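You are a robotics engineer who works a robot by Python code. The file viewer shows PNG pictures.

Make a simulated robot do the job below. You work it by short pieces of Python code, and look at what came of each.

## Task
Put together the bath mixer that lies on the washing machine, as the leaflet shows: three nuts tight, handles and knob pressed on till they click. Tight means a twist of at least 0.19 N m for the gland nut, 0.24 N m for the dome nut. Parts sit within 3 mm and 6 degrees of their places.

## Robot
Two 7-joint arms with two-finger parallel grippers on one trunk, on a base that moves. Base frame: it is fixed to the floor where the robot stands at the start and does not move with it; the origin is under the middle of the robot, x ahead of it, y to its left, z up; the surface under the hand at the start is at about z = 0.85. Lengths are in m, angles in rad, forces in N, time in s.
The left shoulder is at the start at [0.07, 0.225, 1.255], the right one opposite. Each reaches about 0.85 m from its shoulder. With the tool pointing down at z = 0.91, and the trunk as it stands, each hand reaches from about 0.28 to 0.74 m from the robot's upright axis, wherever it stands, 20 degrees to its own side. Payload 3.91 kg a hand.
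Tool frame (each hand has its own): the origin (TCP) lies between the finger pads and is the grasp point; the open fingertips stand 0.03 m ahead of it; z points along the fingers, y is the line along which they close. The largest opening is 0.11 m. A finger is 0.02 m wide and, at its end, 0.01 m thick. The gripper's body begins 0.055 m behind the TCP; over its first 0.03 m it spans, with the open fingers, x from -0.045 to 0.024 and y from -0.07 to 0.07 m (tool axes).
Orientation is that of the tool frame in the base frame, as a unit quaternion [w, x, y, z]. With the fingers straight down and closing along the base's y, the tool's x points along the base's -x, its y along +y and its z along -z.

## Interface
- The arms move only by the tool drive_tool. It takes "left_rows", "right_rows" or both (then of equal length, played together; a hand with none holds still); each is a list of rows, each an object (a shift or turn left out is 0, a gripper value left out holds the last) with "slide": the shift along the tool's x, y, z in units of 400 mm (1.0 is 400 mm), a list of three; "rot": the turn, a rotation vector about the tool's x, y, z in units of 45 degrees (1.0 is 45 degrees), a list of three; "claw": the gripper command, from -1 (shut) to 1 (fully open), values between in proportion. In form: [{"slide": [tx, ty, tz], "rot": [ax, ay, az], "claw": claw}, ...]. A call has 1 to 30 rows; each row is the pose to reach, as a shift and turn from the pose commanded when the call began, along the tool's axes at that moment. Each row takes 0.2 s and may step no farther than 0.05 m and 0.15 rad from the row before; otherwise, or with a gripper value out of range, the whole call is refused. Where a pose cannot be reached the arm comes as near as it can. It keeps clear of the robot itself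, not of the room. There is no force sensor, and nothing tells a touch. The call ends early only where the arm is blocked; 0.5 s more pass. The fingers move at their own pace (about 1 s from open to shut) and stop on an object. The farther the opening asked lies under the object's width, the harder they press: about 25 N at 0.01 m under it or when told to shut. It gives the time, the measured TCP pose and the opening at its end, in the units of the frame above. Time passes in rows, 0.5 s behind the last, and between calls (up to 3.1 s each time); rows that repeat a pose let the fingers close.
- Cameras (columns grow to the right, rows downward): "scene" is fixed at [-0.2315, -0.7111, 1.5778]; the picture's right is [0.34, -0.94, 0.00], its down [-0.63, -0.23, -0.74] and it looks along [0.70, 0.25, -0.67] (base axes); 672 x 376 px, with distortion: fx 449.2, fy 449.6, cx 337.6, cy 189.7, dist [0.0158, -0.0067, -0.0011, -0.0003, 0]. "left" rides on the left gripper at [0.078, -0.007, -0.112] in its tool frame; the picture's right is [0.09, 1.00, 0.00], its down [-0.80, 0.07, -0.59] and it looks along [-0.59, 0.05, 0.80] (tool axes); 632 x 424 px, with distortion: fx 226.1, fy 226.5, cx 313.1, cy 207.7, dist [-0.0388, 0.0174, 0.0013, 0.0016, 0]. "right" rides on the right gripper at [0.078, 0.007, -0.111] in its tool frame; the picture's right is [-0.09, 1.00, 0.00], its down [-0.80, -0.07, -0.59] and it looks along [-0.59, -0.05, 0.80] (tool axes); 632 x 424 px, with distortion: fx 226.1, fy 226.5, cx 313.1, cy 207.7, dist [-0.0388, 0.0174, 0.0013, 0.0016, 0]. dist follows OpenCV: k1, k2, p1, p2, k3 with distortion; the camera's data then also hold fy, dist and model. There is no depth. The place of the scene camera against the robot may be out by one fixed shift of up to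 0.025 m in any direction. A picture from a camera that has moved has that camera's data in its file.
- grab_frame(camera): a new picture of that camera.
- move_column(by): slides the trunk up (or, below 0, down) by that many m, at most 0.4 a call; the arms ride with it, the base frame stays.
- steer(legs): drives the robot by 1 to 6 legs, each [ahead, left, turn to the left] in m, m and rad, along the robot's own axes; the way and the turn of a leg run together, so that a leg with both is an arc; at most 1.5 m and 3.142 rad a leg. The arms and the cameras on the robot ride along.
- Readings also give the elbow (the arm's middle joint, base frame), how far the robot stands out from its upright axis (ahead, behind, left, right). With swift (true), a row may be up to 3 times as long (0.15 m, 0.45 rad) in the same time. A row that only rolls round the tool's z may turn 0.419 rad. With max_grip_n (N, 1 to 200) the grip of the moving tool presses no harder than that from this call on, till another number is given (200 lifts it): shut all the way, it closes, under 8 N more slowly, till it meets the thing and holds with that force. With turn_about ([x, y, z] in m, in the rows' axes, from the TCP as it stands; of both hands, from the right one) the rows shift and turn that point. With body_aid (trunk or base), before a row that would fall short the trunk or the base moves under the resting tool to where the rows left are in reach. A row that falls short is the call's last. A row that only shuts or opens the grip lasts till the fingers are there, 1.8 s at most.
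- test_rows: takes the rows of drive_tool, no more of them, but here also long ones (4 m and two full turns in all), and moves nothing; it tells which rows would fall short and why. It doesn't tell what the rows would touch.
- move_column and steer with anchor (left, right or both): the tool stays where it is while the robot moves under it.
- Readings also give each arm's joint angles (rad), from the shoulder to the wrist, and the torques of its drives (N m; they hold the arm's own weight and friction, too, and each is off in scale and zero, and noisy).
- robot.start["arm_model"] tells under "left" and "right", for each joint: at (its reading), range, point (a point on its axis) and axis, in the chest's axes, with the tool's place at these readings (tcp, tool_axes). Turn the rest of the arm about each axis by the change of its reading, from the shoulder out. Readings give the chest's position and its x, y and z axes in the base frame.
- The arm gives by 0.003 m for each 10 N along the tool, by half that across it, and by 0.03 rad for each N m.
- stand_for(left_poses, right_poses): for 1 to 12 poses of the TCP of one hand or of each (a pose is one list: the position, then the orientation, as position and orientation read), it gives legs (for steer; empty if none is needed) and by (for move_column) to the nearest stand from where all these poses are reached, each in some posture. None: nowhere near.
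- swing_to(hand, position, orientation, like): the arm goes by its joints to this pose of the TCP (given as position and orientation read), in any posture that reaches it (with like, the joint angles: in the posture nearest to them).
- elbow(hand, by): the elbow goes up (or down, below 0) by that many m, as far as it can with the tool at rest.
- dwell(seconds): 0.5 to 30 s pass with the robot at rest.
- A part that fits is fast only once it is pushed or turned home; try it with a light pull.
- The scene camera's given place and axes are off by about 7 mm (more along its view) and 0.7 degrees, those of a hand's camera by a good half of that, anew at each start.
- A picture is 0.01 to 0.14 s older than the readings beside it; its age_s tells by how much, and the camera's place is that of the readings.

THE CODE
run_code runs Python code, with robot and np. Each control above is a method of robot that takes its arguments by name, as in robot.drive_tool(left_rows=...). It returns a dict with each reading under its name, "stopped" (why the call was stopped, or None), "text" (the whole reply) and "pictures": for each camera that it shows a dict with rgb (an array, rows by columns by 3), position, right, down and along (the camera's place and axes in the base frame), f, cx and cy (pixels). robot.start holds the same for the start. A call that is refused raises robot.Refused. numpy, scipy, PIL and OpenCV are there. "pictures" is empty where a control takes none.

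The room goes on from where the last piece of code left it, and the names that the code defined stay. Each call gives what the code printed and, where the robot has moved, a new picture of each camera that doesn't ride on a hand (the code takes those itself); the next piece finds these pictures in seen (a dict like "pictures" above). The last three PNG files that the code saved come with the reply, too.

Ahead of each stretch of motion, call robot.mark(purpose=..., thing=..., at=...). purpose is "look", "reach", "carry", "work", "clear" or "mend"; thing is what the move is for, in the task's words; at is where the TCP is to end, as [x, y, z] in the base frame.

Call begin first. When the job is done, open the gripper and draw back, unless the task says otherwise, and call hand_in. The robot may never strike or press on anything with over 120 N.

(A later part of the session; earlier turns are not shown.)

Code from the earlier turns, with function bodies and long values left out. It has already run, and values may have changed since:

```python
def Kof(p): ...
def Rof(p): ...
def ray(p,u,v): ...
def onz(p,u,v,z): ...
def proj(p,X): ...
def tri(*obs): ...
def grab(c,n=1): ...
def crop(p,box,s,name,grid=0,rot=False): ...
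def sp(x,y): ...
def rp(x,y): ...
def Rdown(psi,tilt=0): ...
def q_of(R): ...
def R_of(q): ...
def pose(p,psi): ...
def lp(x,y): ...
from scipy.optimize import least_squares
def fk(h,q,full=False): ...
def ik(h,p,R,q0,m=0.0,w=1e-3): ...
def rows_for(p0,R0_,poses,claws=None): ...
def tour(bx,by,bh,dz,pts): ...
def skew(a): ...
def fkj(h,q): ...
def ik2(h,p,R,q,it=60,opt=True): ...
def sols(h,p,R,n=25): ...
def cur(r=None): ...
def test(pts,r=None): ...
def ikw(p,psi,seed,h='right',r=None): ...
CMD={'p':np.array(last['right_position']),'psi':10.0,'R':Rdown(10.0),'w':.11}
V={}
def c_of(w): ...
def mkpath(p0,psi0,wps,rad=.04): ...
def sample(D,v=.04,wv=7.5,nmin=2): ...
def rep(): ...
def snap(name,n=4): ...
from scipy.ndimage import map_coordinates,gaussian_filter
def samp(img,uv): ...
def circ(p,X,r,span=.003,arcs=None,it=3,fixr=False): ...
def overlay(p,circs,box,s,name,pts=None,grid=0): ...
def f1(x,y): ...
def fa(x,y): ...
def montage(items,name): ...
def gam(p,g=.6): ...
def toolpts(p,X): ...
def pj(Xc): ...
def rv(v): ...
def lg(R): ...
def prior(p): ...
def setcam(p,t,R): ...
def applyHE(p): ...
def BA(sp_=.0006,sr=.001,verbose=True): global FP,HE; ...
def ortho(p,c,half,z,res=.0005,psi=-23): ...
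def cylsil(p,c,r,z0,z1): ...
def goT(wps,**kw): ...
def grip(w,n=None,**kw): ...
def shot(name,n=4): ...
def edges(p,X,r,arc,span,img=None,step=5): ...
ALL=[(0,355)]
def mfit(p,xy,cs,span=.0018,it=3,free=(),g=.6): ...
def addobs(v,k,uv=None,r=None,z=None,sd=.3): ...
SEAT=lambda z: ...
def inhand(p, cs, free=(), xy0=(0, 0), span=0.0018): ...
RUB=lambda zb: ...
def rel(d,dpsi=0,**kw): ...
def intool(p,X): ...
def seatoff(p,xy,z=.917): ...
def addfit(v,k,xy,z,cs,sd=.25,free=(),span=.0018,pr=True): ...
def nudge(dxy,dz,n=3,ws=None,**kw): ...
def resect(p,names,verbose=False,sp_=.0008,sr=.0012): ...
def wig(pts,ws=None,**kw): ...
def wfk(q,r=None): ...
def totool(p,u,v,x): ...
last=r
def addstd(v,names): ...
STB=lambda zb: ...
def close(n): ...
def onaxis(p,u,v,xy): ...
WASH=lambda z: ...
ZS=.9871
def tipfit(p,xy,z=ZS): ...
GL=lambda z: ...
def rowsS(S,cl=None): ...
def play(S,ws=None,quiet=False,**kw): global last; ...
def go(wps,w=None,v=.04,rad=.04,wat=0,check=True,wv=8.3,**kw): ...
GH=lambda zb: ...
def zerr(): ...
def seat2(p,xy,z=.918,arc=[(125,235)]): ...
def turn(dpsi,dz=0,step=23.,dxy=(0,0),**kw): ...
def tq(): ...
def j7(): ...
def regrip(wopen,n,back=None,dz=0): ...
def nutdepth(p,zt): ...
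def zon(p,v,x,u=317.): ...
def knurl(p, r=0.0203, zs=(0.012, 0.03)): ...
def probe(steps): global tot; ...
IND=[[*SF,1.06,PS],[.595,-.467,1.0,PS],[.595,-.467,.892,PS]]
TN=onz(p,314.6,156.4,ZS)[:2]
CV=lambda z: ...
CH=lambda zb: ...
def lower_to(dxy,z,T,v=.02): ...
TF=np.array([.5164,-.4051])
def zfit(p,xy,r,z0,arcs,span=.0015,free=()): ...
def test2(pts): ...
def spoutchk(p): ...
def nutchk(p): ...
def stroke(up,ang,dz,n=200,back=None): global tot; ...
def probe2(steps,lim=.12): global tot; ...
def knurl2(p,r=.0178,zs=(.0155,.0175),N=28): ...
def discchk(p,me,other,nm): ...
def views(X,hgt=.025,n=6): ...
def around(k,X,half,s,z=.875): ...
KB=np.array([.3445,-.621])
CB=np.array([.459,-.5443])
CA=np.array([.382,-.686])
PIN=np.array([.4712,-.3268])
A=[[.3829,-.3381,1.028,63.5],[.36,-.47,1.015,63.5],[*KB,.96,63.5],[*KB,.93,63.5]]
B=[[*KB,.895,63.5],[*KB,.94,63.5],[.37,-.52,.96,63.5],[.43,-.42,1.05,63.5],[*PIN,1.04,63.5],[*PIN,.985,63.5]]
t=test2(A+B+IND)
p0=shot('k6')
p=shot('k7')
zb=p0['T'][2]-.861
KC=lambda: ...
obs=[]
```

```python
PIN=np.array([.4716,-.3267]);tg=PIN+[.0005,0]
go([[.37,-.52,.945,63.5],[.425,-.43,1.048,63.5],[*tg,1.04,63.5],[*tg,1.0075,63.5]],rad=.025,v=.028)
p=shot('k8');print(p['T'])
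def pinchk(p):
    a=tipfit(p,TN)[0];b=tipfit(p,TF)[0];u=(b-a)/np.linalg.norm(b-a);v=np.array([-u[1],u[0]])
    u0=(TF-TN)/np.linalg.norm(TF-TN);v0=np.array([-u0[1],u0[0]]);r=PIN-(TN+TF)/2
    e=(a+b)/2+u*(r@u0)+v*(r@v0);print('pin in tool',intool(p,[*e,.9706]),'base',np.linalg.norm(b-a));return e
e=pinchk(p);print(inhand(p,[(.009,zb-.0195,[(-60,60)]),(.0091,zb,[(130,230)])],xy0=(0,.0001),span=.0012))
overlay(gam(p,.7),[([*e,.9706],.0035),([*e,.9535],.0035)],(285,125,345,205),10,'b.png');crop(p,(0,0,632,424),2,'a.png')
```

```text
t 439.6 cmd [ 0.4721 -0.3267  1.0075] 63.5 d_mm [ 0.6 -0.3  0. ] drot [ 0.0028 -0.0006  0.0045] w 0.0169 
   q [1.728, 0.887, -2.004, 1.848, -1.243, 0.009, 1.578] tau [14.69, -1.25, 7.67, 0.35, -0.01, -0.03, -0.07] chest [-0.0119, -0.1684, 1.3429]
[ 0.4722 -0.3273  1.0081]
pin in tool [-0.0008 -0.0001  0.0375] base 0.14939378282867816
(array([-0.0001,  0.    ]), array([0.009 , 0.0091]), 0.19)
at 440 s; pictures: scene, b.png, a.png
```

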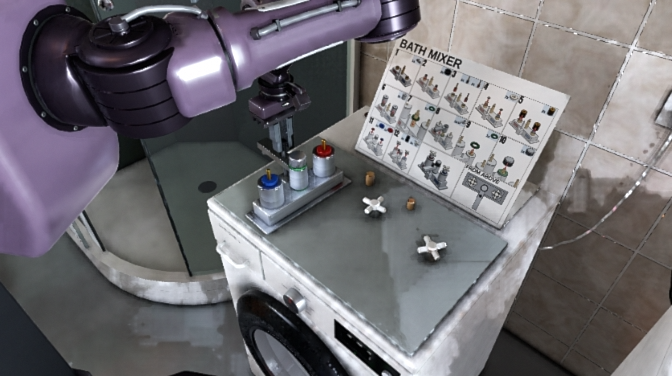

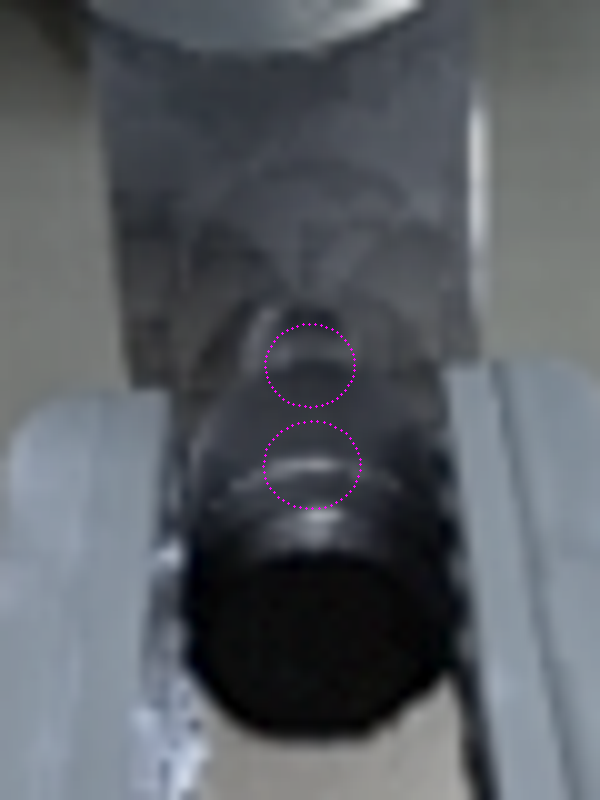

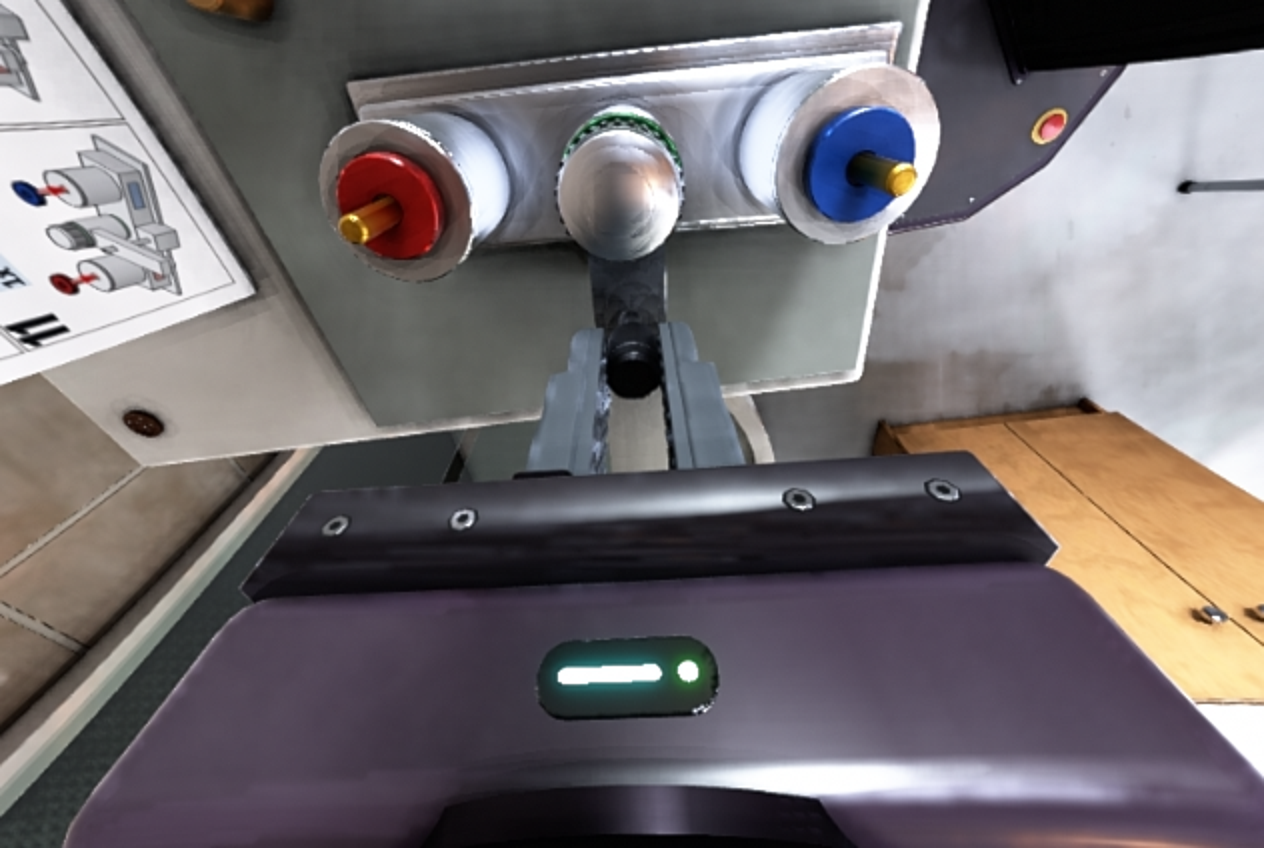

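```python
wig([(-.5,-.2,-.5),(-.5,-.2,-2.5),(-.5,-.2,-5),(-.5,-.2,-7.5),(-.5,-.2,-9.5)])
def knobst(nm):
    global p
    p=shot(nm);k=inhand(p,[(.009,zb-.0195,[(-60,60)]),(.0091,zb,[(130,230)])],xy0=(0,.0001),span=.0012)
    print('T',p['T'],'zerr',round(zerr(),1),'bottom',round(p['T'][2]-zb,4),'in hand',k[0],k[2],'tau',last['right_joint torques'][:4])
knobst('k9');e=pinchk(p)
crop(gam(p,.6),(285,135,345,205),10,'b.png',grid=10)
```

```text
t 440.8 cmd [ 0.4725 -0.3263  0.998 ] 63.5 d_mm [-0.9 -0.4 -0.5] drot [ 0.0028 -0.0006  0.0045] w 0.0169 
   q [1.707, 0.88, -2.009, 1.834, -1.223, -0.005, 1.571] tau [14.79, -0.2, 7.69, 0.22, 0.06, -0.1, -0.05] chest [-0.0118, -0.1679, 1.3429]
T [ 0.4722 -0.3266  0.9984] zerr -0.5 bottom 0.9647 in hand [-0. -0.] 0.15 tau [14.79, -0.2, 7.69, 0.22]
pin in tool [-0.      0.0005  0.0278] base 0.14959831568685167
at 441 s; pictures: scene, b.png
```

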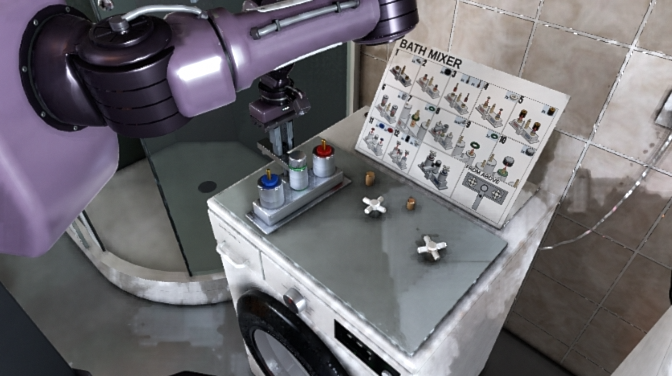

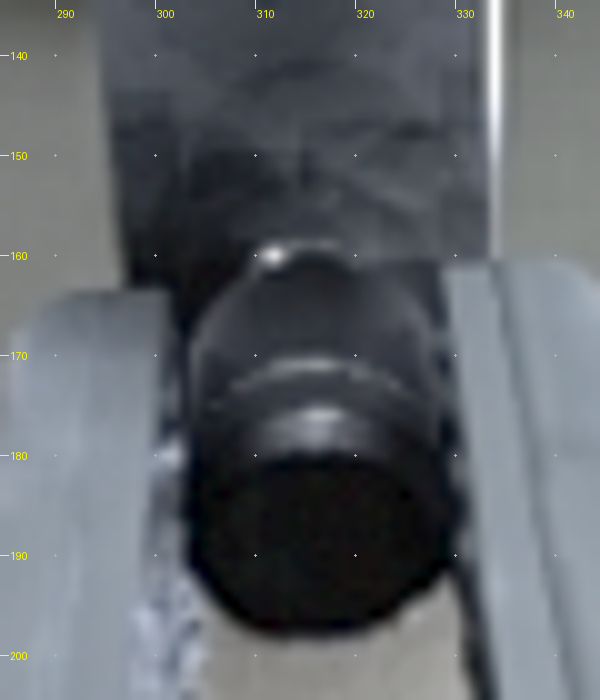

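```python
robot.mark(purpose='work',thing='black knob',at=[*PIN,.988])
for i,dz in enumerate((-7,-4,-4)):
    wig([(0,0,dz*.5),(0,0,dz)],quiet=True);knobst('k1%d'%i)
    if zerr()>7: break
crop(gam(p,.6),(285,135,345,205),10,'b.png',grid=10)
```

```text
T [ 0.4729 -0.3266  0.9917] zerr -0.1 bottom 0.9579 in hand [-0.      0.0001] 0.12 tau [15.24, -0.79, 7.73, 0.96]
T [ 0.4727 -0.3272  0.9898] zerr 2.2 bottom 0.956 in hand [-0.      0.0001] 0.12 tau [12.33, -2.05, 6.93, 0.55]
T [ 0.4727 -0.3271  0.9894] zerr 5.8 bottom 0.9556 in hand [-0.0003  0.0001] 0.21 tau [9.86, -2.31, 4.45, 0.81]
at 443 s; pictures: scene, b.png
```

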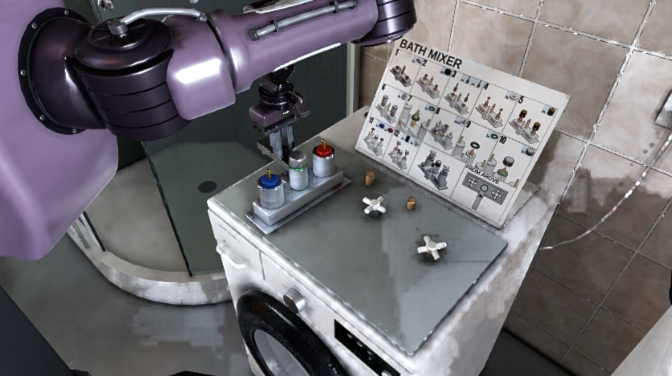

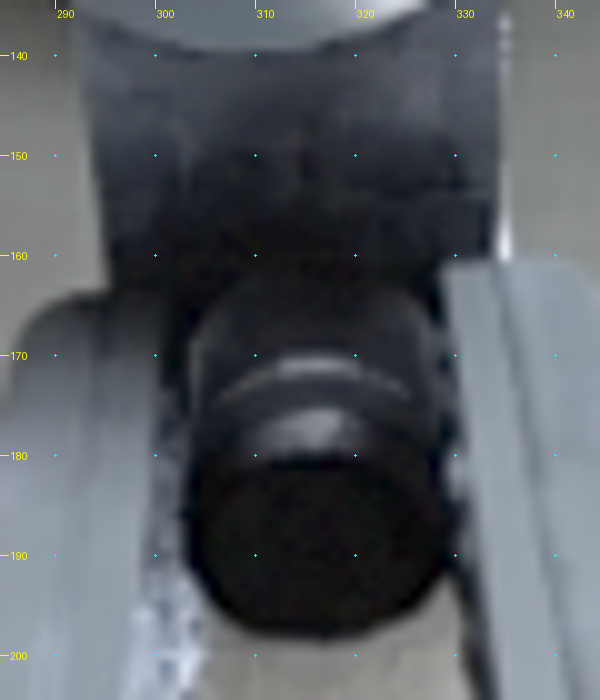

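```python
wig([(0,0,-1.5),(0,0,-3)],quiet=True);knobst('k13');z0=p['T'][2]
up=(z0-CMD['p'][2])*1e3+2.2
wig([(0,0,up*.4),(0,0,up*.75),(0,0,up)],quiet=True);knobst('k14')
montage([(gam(V[k],.6),(285,135,345,205),7) for k in('k12','k13','k14')],'b.png')
```

```text
T [ 0.4728 -0.3265  0.9875] zerr 7.4 bottom 0.9538 in hand [-0.0012 -0.0001] 0.16 tau [8.98, -1.72, 3.93, -0.14]
T [ 0.4728 -0.3265  0.9875] zerr -2.4 bottom 0.9537 in hand [-0.0012 -0.0003] 0.26 tau [17.89, 0.44, 9.44, 0.32]
at 445 s; pictures: scene, b.png
```

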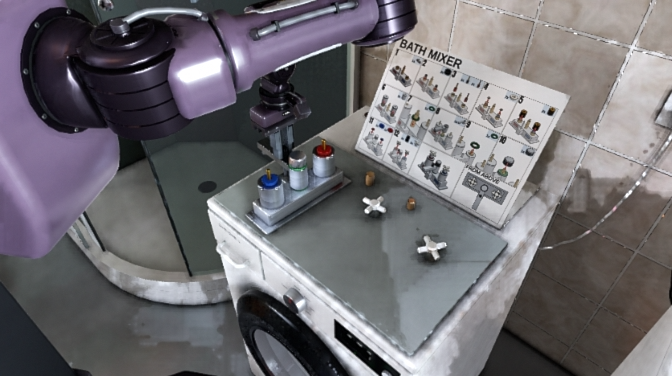

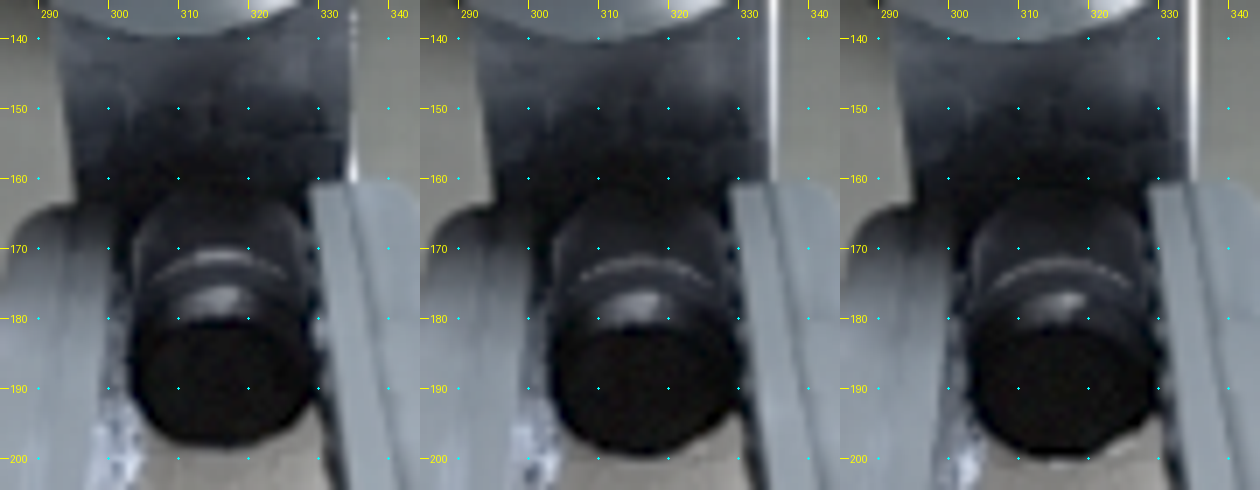

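```python
A=[[*CMD['p'][:2],1.03,66],[.468,-.45,1.03,100],[*CB,.985,113.2],[*CB,.94,113.2]]
B=[[*CB,.902,113.2],[*CB,.96,113.2],[.50,-.46,1.05,110],[*TF,1.05,108.5],[*TF,1.0,108.5]]
t=test2(A+B);print(t)
if 'every row' in t:
    robot.mark(purpose='clear',thing='black knob',at=[*PIN,1.03])
    grip(.05)
    pk=shot('k15')
    robot.mark(purpose='reach',thing='first cross handle',at=[*CB,.902])
    go(A,rad=.025)
    p=shot('m7');print(p['T'])
    G=mfit(p,CB,[(.0091,.896,ALL)],span=.0012);print(G,intool(p,[*G[0],.896]))
    crop(p,(0,0,632,424),2,'a.png');overlay(p,[([*G[0],.896],.0091),([*G[0],.861],.013)],(265,110,365,210),9,'b.png',grid=10);crop(gam(pk,.6),(270,125,360,215),7,'c.png')
```

```text
every row is in reach
t 445.8 cmd [ 0.4725 -0.3263  0.9897] 63.5 d_mm [-0.4  0.1 -0.2] drot [ 0.0028 -0.0006  0.0045] w 0.0497 
   q [1.709, 0.871, -2.033, 1.826, -1.201, -0.005, 1.569] tau [14.66, -0.98, 7.47, 0.31, -0.06, 0.09, -0.04] chest [-0.0113, -0.1684, 1.3411]
t 448.5 cmd [ 0.459  -0.5443  0.94  ] 113.2 d_mm [0.2 0.  0. ] drot [ 0.0016  0.0061 -0.0035] w 0.0497 
   q [1.669, 1.351, -2.136, 1.669, -1.103, -0.023, 0.08] tau [11.16, -0.63, 7.29, 0.93, -0.06, -0.09, 0.03] chest [-0.0124, -0.1707, 1.3392]
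[ 0.4592 -0.5442  0.9399]
(array([ 0.4591, -0.5433]), array([0.0091]), 0.25) [-0.0007 -0.0004  0.0439]
at 448 s; pictures: scene, a.png, b.png, c.png
```

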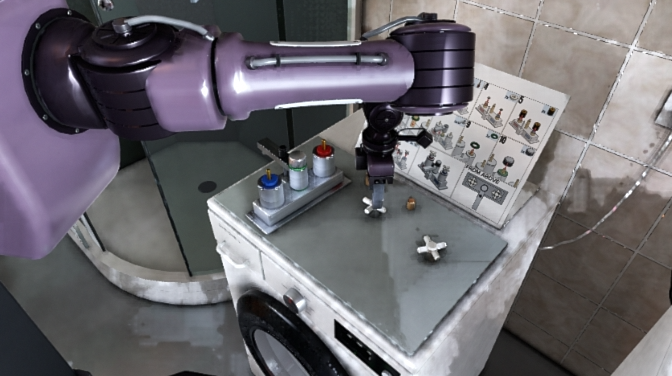

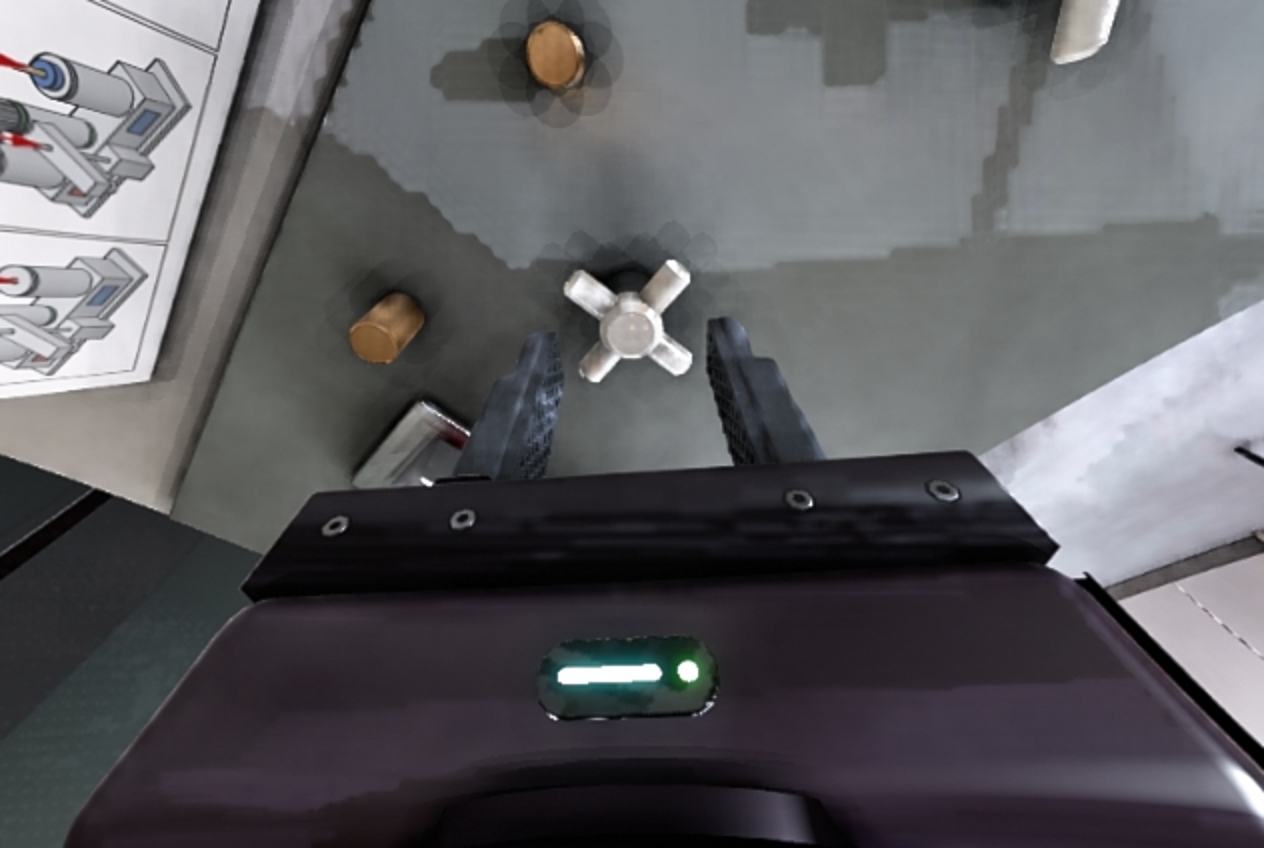

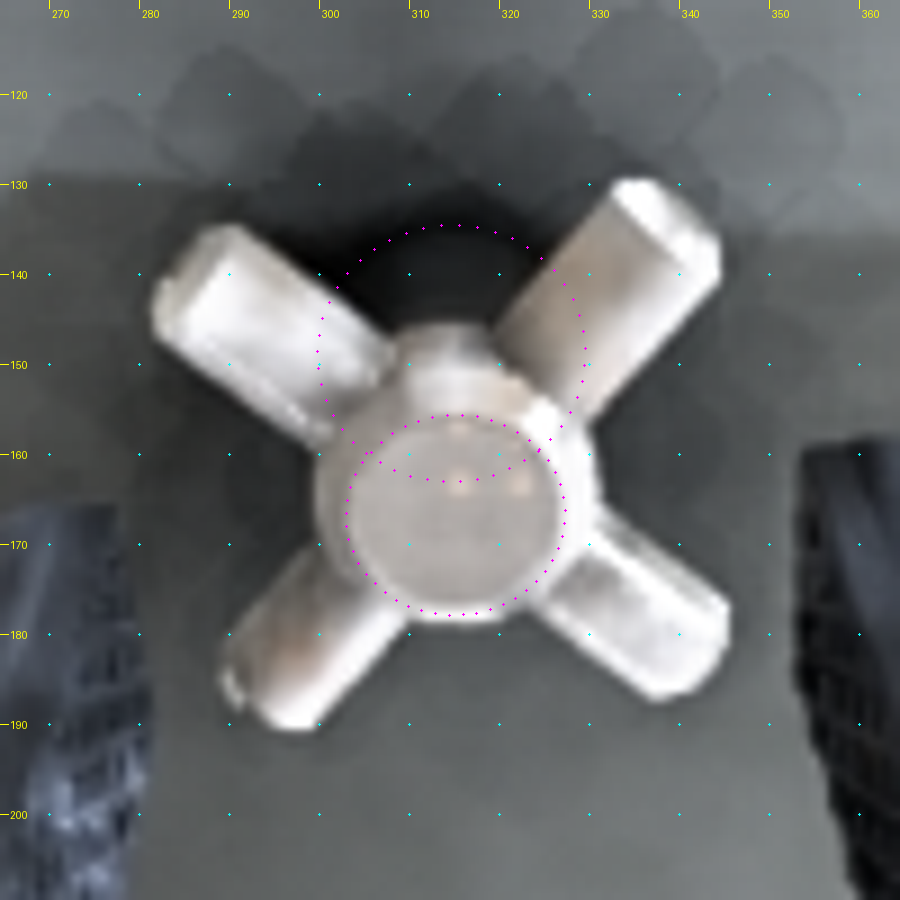

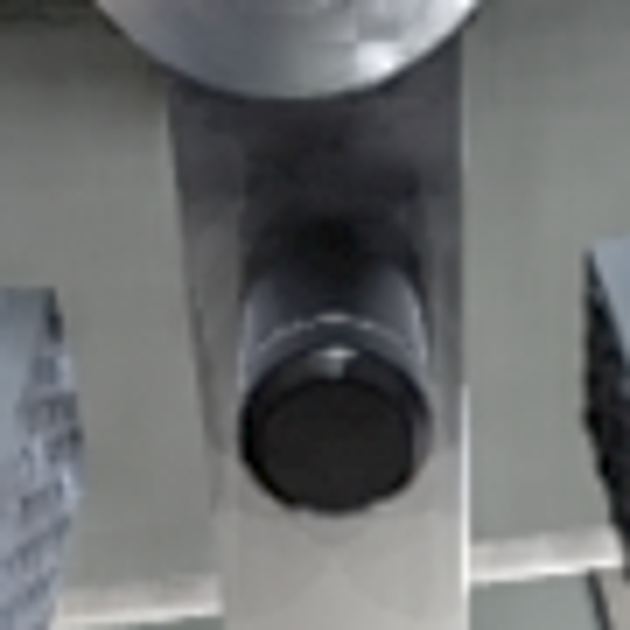

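```python
def armfit(p,c,z,a0,r=.005,skip=(),free_z=False):
    # silhouettes of the four round arms; returns centre, angle (deg), radius
    img=255*(p['rgb']/255.)**.8;o=p['position'];x=np.array([c[0],c[1],np.radians(a0),r])
    def sil(x,k,t,sg,dr=0):
        a=x[2]+k*np.pi/2;u=np.array([np.cos(a),np.sin(a),0]);P=np.r_[x[:2],z]+t*u;w=P-o;n=np.cross(u,w);n/=np.linalg.norm(n);return P,n*sg,u
    for span in(.002,.0012,.001):
        E=[]
        for k in range(4):
            for sg in(1,-1):
                if (k,sg) in skip: continue
                for t in np.linspace(.017,.025,7):
                    P,n,u=sil(x,k,t,sg);s=np.linspace(-span,span,33);I=samp(img,proj(p,P+n*(x[3]+s)[:,None])).mean(1)
                    g=gaussian_filter(-np.gradient(I),1.2)*np.exp(-.7*(s/span)**2);j=g.argmax();E.append((k,t,sg,P+n*(x[3]+s[j]),min(1,max(g[j],0)/3)))
        def f(y):
            out=[]
            for k,t,sg,Q,w in E:
                P,n,u=sil(y,k,t,sg);out.append(w*((Q-P)@n-y[3])*1e3)
            return np.array(out)
        x=least_squares(f,x,loss='cauchy',f_scale=.2,x_scale=[.001,.001,.03,.001]).x
    return x[:2],round(np.degrees(x[2]),2),round(x[3],4),round(float(np.median(np.abs(f(x)))),2)
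F=armfit(p,G[0],.889,68.2);print(F,intool(p,[*F[0],.889]))
psi=F[1]+45;d=(intool(p,[*F[0],.889])+intool(p,[*G[0],.896]))[:2]/2;print(psi,d)
c=CMD['p']+CMD['R']@np.r_[d*.85,0];dz=.902-p['T'][2]
go([[*(c+[0,0,dz*.2]),psi],[*(c+[0,0,dz]),psi]],v=.015,rad=.002);print(zerr())
close(200)
p0=shot('m8')
robot.mark(purpose='carry',thing='first cross handle',at=[*TF,1.004])
go([[*(CMD['p']+[0,0,.022]),psi]],v=.01)
p=shot('m9');print(p0['T'],p['T']);zb=p0['T'][2]-.861
montage([(gam(p0,.8),(255,125,375,235),5),(gam(p,.8),(255,125,375,235),5)],'a.png')
```

```text
(array([ 0.4593, -0.5441]), np.float64(69.04), np.float64(0.0056), 0.03) [ 0.0001 -0.0004  0.0509]
114.04 [-0.0003 -0.0004]
t 449.7 cmd [ 0.4592 -0.5439  0.9021] 114.0 d_mm [-0.6 -0.2 -0.4] drot [0.0028 0.0006 0.0007] w 0.0497 
   q [1.569, 1.293, -2.157, 1.609, -0.981, -0.024, 0.066] tau [11.13, 0.8, 6.95, 0.85, 0.0, -0.1, -0.06] chest [-0.0124, -0.1707, 1.3392]
-0.4058346014628178
t 450.9 cmd [ 0.4592 -0.5439  0.9021] 114.0 d_mm [-0.2  0.2 -0.7] drot [ 0.0033  0.005  -0.0009] w 0.0339 
   q [1.567, 1.29, -2.155, 1.602, -0.981, -0.017, 0.065] tau [11.23, -0.17, 7.04, 0.44, 0.0, -0.06, -0.04] chest [-0.0126, -0.1706, 1.3392]
t 452.2 cmd [ 0.4592 -0.5439  0.9241] 114.0 d_mm [ 0.3 -0.3 -0.6] drot [ 0.0022  0.0034 -0.0009] w 0.0339 
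   q [1.613, 1.33, -2.128, 1.642, -1.052, -0.024, 0.061] tau [10.97, -0.17, 7.49, 0.67, -0.14, 0.01, -0.02] chest [-0.0124, -0.1708, 1.3392]
[ 0.4589 -0.5436  0.9022] [ 0.4593 -0.5441  0.9244]
at 452 s; pictures: scene, a.png
```

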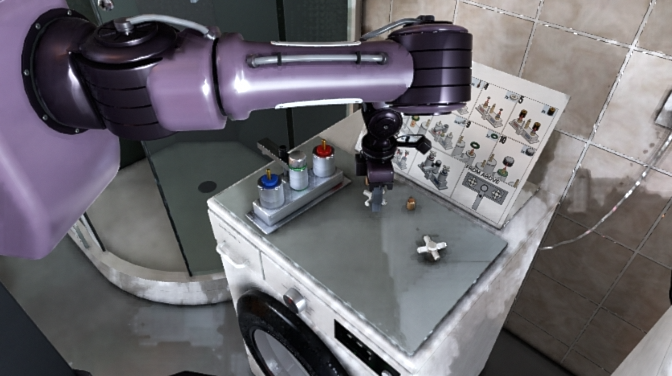

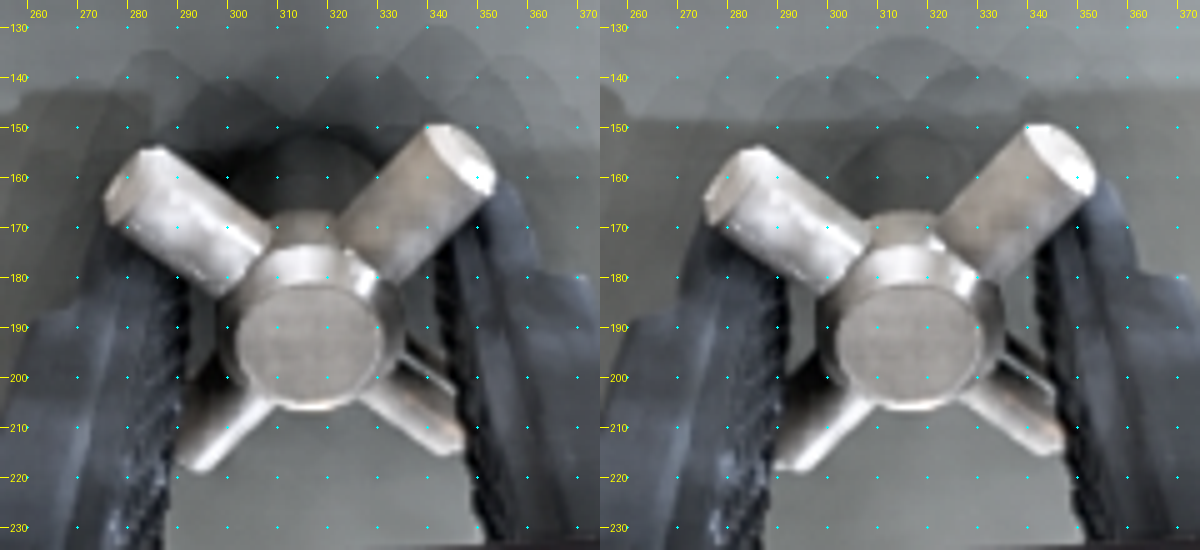

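```python
def hanchk(q):
    t=inhand(q,[(.0091,zb-.035,ALL)],xy0=(0,.0003),span=.0012);b=inhand(q,[(.013,zb,[(140,220)])],xy0=(0,.0003),span=.0012)
    c=q['T']+q['R']@np.array([t[0][0],t[0][1],zb-.028]);ps=np.degrees(np.arctan2(-q['R'][1,0],-q['R'][0,0]))
    F=armfit(q,c,c[2],ps+135,r=.0056,skip=[(k,s) for k in(2,3) for s in(1,-1)])
    print('top',t[0],t[2],'base',b[0],b[2],'arms',intool(q,[*F[0],c[2]])[:2],'world angle',round(F[1]%90,1),'in tool',round((F[1]-ps)%90,1),F[3])
    return t[0],b[0],F
hanchk(p0);hanchk(p)
tg=TF+[.0008,0]
go([[.465,-.535,.985,113],[.50,-.455,1.056,110],[*tg,1.054,108.5],[*tg,1.0318,108.5]],rad=.025,v=.025)
p=shot('m10');print(p['T']);hanchk(p)
g=mfit(p,TF,[(.016,.9625,[(120,240)])],span=.0015);print('disc',intool(p,[*g[0],.96]),g[2])
g2=mfit(p,TF,[(.0245,.957,[(110,250)])],span=.0015);print('cover',intool(p,[*g2[0],.96]),g2[2]);print('kin',intool(p,[*TF,ZS]),proj(p,[*TN,ZS]))
crop(p,(0,0,632,424),2,'a.png');overlay(gam(p,.8),[([*TF,.9625],.016),([*TF,.957],.0245)],(265,105,365,215),9,'b.png')
```

```text
top [-0.0007  0.0002] 0.22 base [-0.0006 -0.0004] 0.16 arms [0.0005 0.0003] world angle 69.1 in tool 45.1 0.03
top [-0.0007  0.0002] 0.21 base [0.0006 0.0005] 0.21 arms [0.0005 0.0004] world angle 69.2 in tool 45.3 0.04
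t 455.0 cmd [ 0.5172 -0.4051  1.0318] 108.5 d_mm [0.6 0.4 0.9] drot [ 0.      0.     -0.0019] w 0.0339 
   q [1.841, 0.998, -2.073, 1.695, -1.279, 0.108, 0.531] tau [15.09, -2.76, 8.1, -0.44, -0.02, -0.02, -0.05] chest [-0.012, -0.1704, 1.3391]
[ 0.5181 -0.4052  1.0328]
top [-0.0007  0.0003] 0.21 base [-0.0005  0.0001] 0.08 arms [0.0004 0.0005] world angle 64.0 in tool 45.5 0.04
disc [-0.0014 -0.0005  0.0728] 0.07
cover [-0.0007 -0.0005  0.0728] 0.07
kin [-0.0006  0.0016  0.0457] [[430.5333 254.0821]]
at 455 s; pictures: scene, a.png, b.png
```

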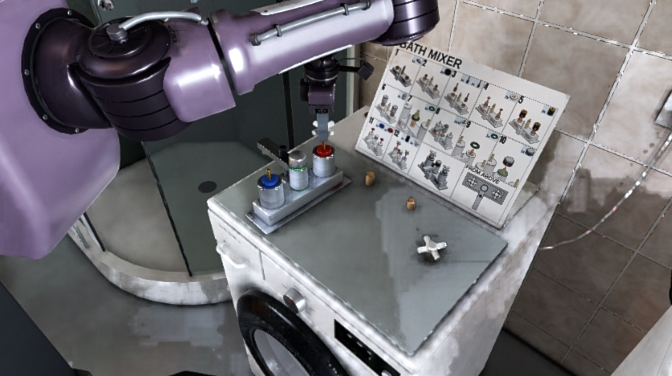

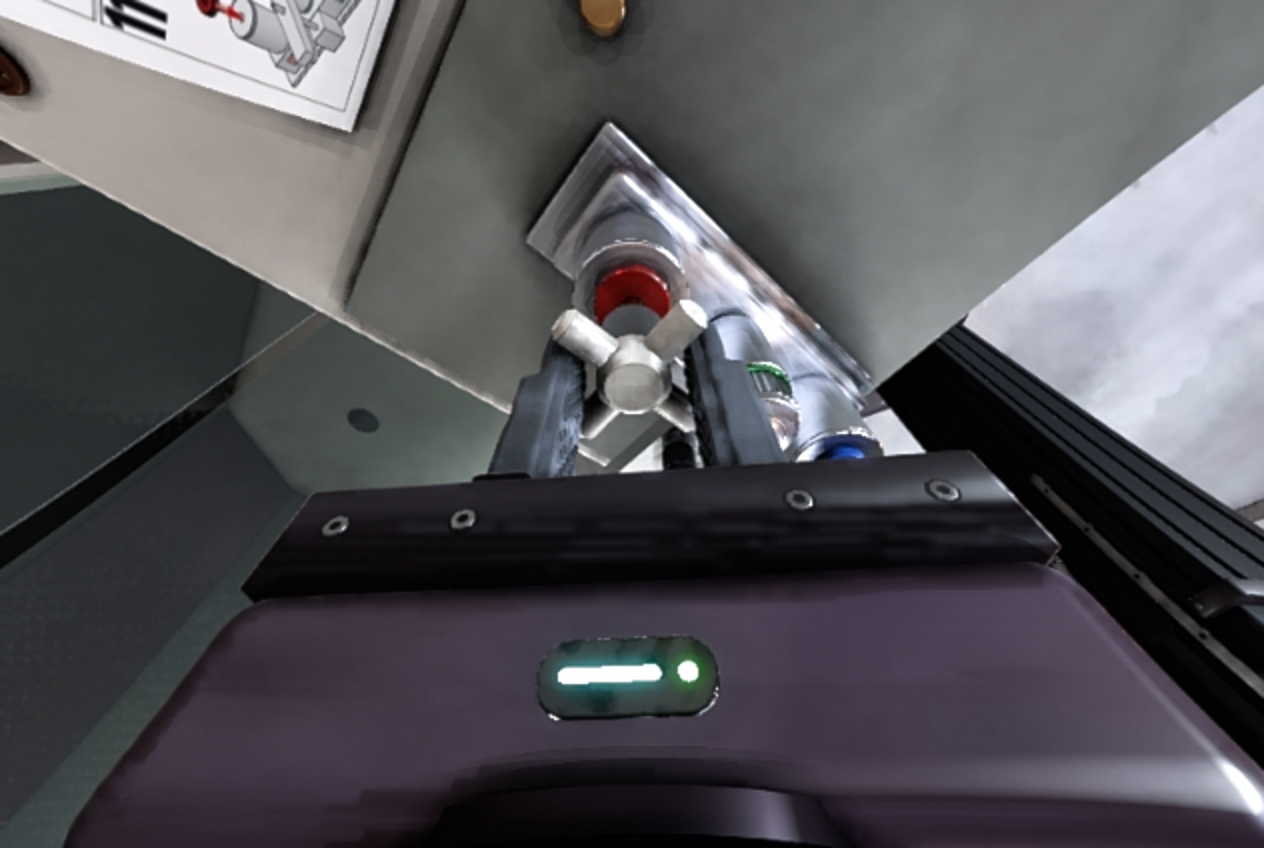

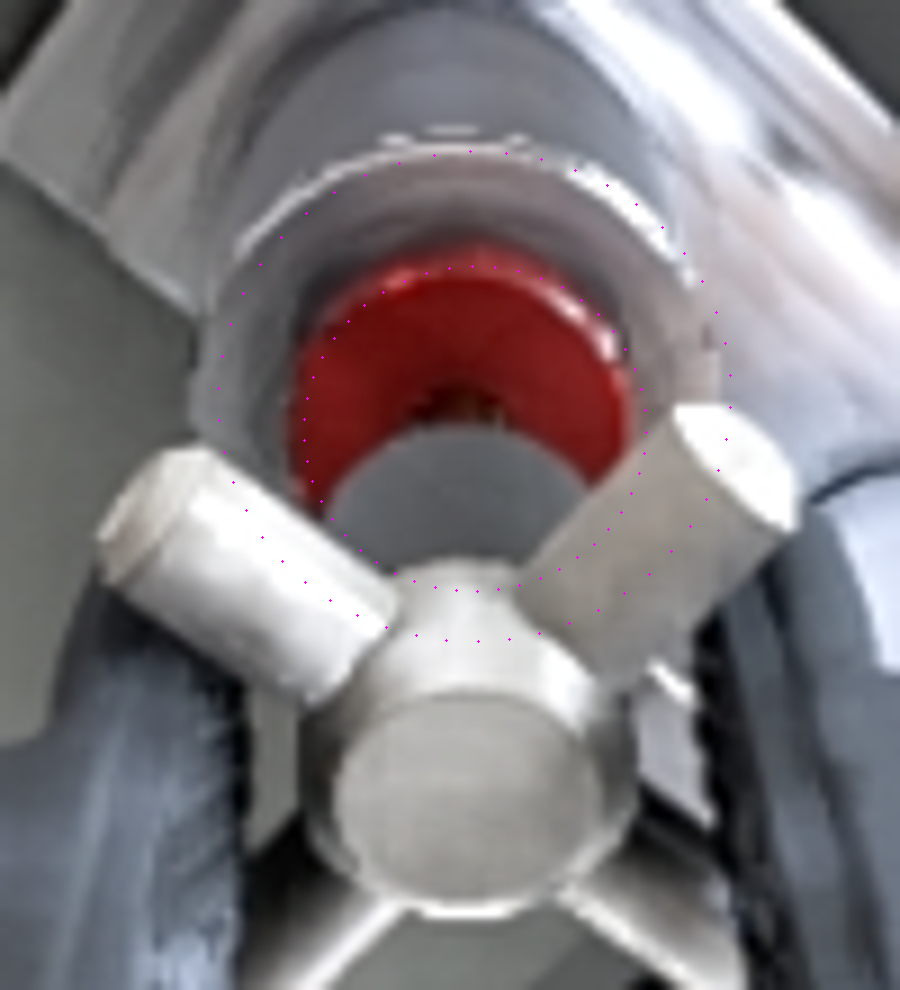

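```python
c=CMD['p']+CMD['R']@np.array([-.0004,-.0004,0])
play(np.array([[*(c+[0,0,-z*1e-3]),108.1] for z in(.5,2.5,5,7.5,10)]),quiet=True)
def hst(nm,v=True):
    global p
    p=shot(nm);print('T',p['T'],'zerr',round(zerr(),1),'bottom',round(p['T'][2]-zb,4),'w',last['right_width'],'tau',last['right_joint torques'][:4])
    if v: hanchk(p)
hst('m11')
g=mfit(p,TF,[(.016,.9625,[(120,240)])],span=.0015);print('disc',intool(p,[*g[0],.96]),g[2])
crop(gam(p,.8),(265,115,365,225),8,'b.png',grid=10)
```

```text
T [ 0.5176 -0.4045  1.0214] zerr 0.0 bottom 0.9802 w 0.0339 tau [15.45, -1.65, 8.03, -0.13]
top [-0.0007  0.0003] 0.22 base [-0.0005  0.0001] 0.09 arms [0.0005 0.0004] world angle 63.2 in tool 45.3 0.02
disc [-0.0006  0.0006  0.0614] 0.11
at 456 s; pictures: scene, b.png
```

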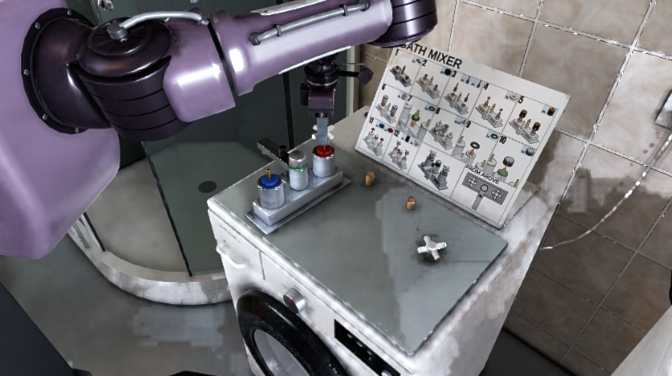

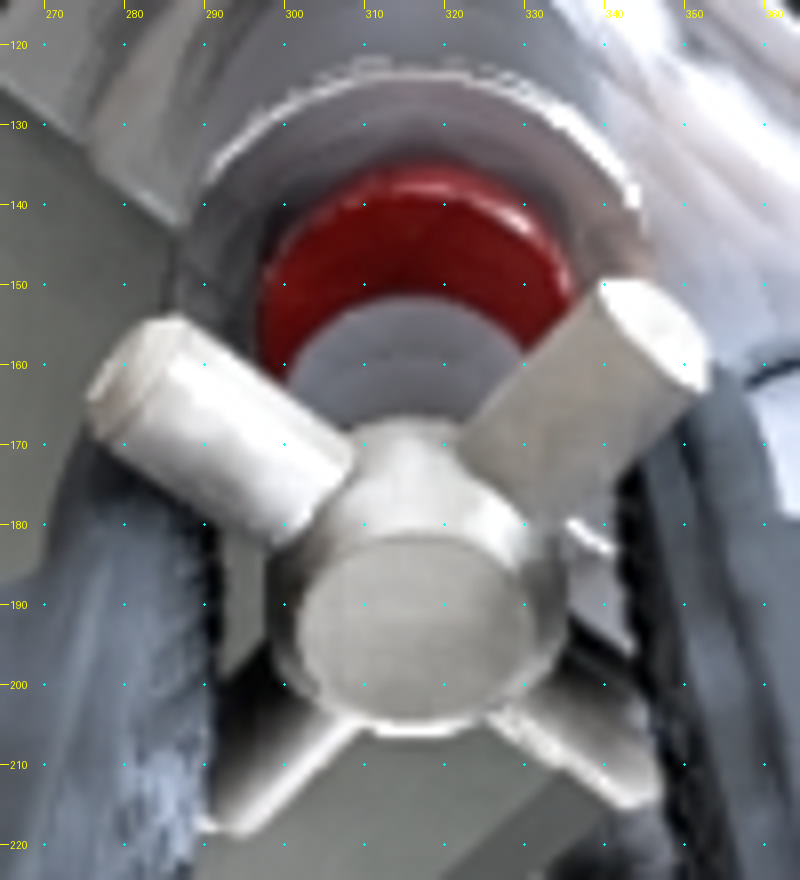

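```python
robot.mark(purpose='work',thing='first cross handle',at=[*TF,1.004])
for i,dz in enumerate((-14,-5,-4,-3)):
    wig([(0,0,dz*f) for f in ((.2,.5,.8,1) if dz<-6 else (.5,1))],quiet=True);hst('m2%d'%i)
    if zerr()>6.5: break
crop(gam(p,.8),(265,115,365,225),8,'b.png',grid=10)
```

```text
T [ 0.5187 -0.4057  1.008 ] zerr -0.6 bottom 0.9668 w 0.0333 tau [15.4, -2.01, 8.02, -0.55]
top [-0.0007  0.0003] 0.22 base [-0.0005  0.0001] 0.09 arms [0.0005 0.0004] world angle 63.2 in tool 45.3 0.02
T [ 0.5174 -0.4051  1.0074] zerr 4.4 bottom 0.9663 w 0.0333 tau [12.56, -2.29, 6.33, -0.3]
top [-0.0007  0.0003] 0.21 base [-0.0006  0.0002] 0.11 arms [0.0005 0.0004] world angle 63.2 in tool 45.3 0.01
T [ 0.5174 -0.405   1.0074] zerr 8.3 bottom 0.9662 w 0.0333 tau [8.74, -2.52, 4.27, 0.0]
top [-0.0007  0.0003] 0.2 base [-0.0006  0.0002] 0.11 arms [0.0005 0.0004] world angle 63.2 in tool 45.3 0.01
at 459 s; pictures: scene, b.png
```

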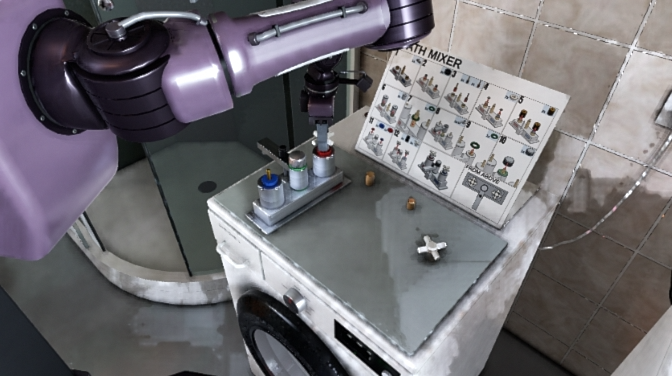

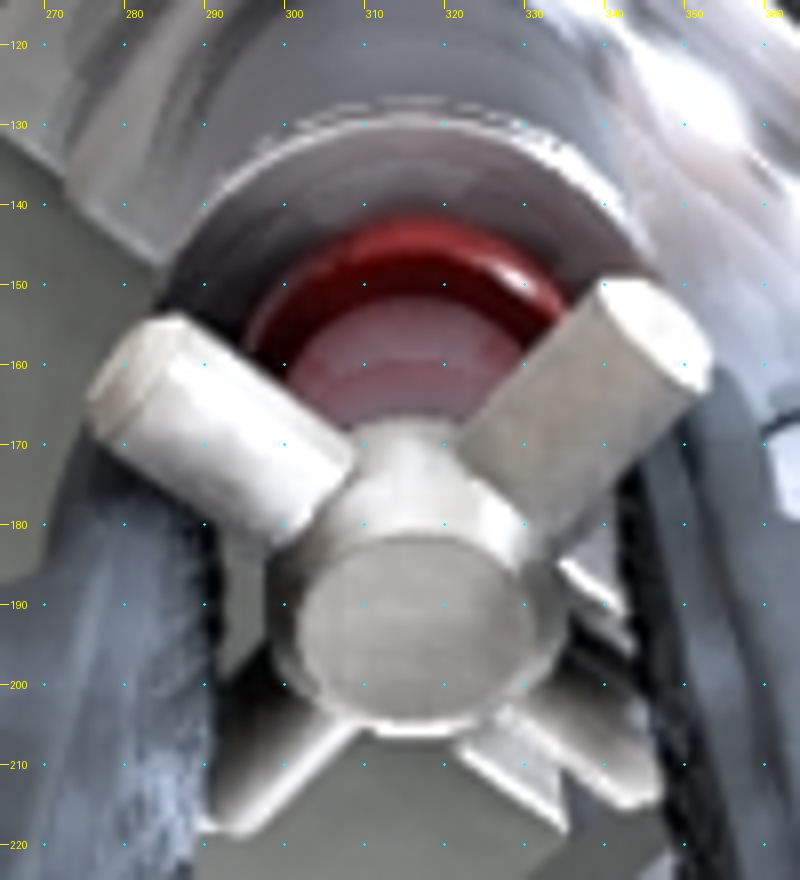

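```python
z0=p['T'][2];up=(z0-CMD['p'][2])*1e3+2.2
wig([(0,0,up*.4),(0,0,up*.75),(0,0,up)],quiet=True);hst('m24')
montage([(gam(V[k],.8),(275,120,355,200),5) for k in('m20','m22','m24')],'b.png')
```

```text
T [ 0.5177 -0.4044  1.0076] zerr -1.9 bottom 0.9664 w 0.0333 tau [18.36, -1.01, 9.87, -0.31]
top [-0.0007  0.0003] 0.2 base [-0.0006  0.0002] 0.12 arms [0.0005 0.0003] world angle 63.1 in tool 45.1 0.03
at 459 s; pictures: scene, b.png
```

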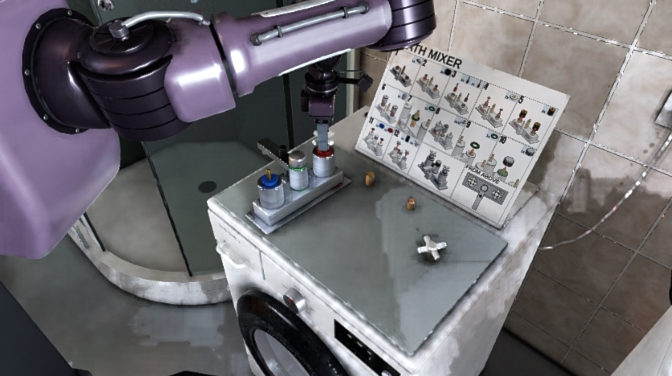

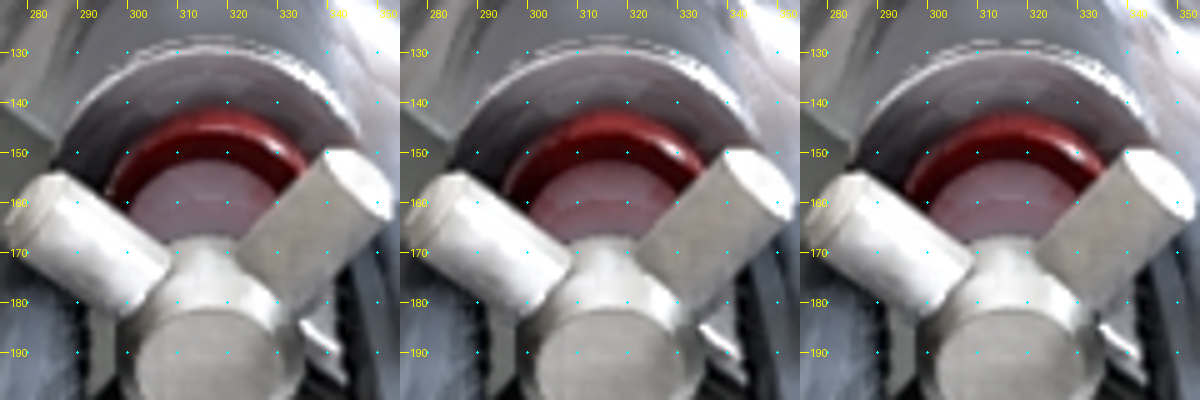

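```python
zb1=zb
A=[[*CMD['p'][:2],1.052,108],[.45,-.52,1.035,95],[*CA,.975,78.8],[*CA,.94,78.8]]
B=[[*CA,.902,78.8],[*CA,.95,78.8],[.38,-.53,.97,92],[.38,-.42,1.055,104],[*TN,1.054,108.3],[*TN,1.0,108.3]]
t=test2(A+B);print(t)
if 'every row' in t:
    robot.mark(purpose='clear',thing='first cross handle',at=[*TF,1.05])
    grip(.05)
    pk=shot('m25')
    c=mfit(pk,TF,[(.0091,1.001,ALL)],span=.002)[0];print('handle',c,armfit(pk,c,.994,63.5+90,r=.0056,skip=[(k,s) for k in(0,3) for s in(1,-1)]))
    robot.mark(purpose='reach',thing='second cross handle',at=[*CA,.902])
    go(A,rad=.025)
    p=shot('n10');print(p['T'])
    G=mfit(p,CA,[(.0091,.896,ALL)],span=.002);print(G,intool(p,[*G[0],.896]))
    F=armfit(p,G[0],.889,33.8,r=.0056);print(F,intool(p,[*F[0],.889]))
    overlay(p,[([*G[0],.896],.0091),([*G[0],.861],.013)],(265,110,365,210),8,'b.png',grid=10);crop(gam(pk,.8),(260,120,370,230),6,'c.png')
```

```text
every row is in reach
t 460.4 cmd [ 0.5175 -0.4046  1.0096] 108.1 d_mm [ 0.6 -0.2  0.7] drot [ 0.      0.     -0.0021] w 0.0494 
   q [1.785, 0.984, -2.073, 1.674, -1.237, 0.08, 0.536] tau [15.03, -1.62, 7.8, 0.19, -0.15, -0.05, 0.01] chest [-0.0115, -0.1701, 1.3392]
handle [ 0.517  -0.4056] (array([ 0.5175, -0.407 ]), np.float64(153.22), np.float64(0.0055), 0.05)
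t 463.2 cmd [ 0.382 -0.686  0.94 ] 78.8 d_mm [-0.2  0.   0. ] drot [ 0.0003  0.0028 -0.0043] w 0.0494 
   q [1.712, 1.712, -2.145, 1.567, -1.136, -0.021, 0.232] tau [4.76, -2.64, 7.26, 0.39, -0.01, 0.02, -0.02] chest [-0.0131, -0.1696, 1.3422]
[ 0.3821 -0.6865  0.9398]
(array([ 0.3813, -0.6851]), array([0.0091]), 0.27) [-0.0012  0.001   0.0438]
(array([ 0.3812, -0.6858]), np.float64(35.24), np.float64(0.0056), 0.02) [-0.0006  0.0009  0.0508]
at 463 s; pictures: scene, b.png, c.png
```

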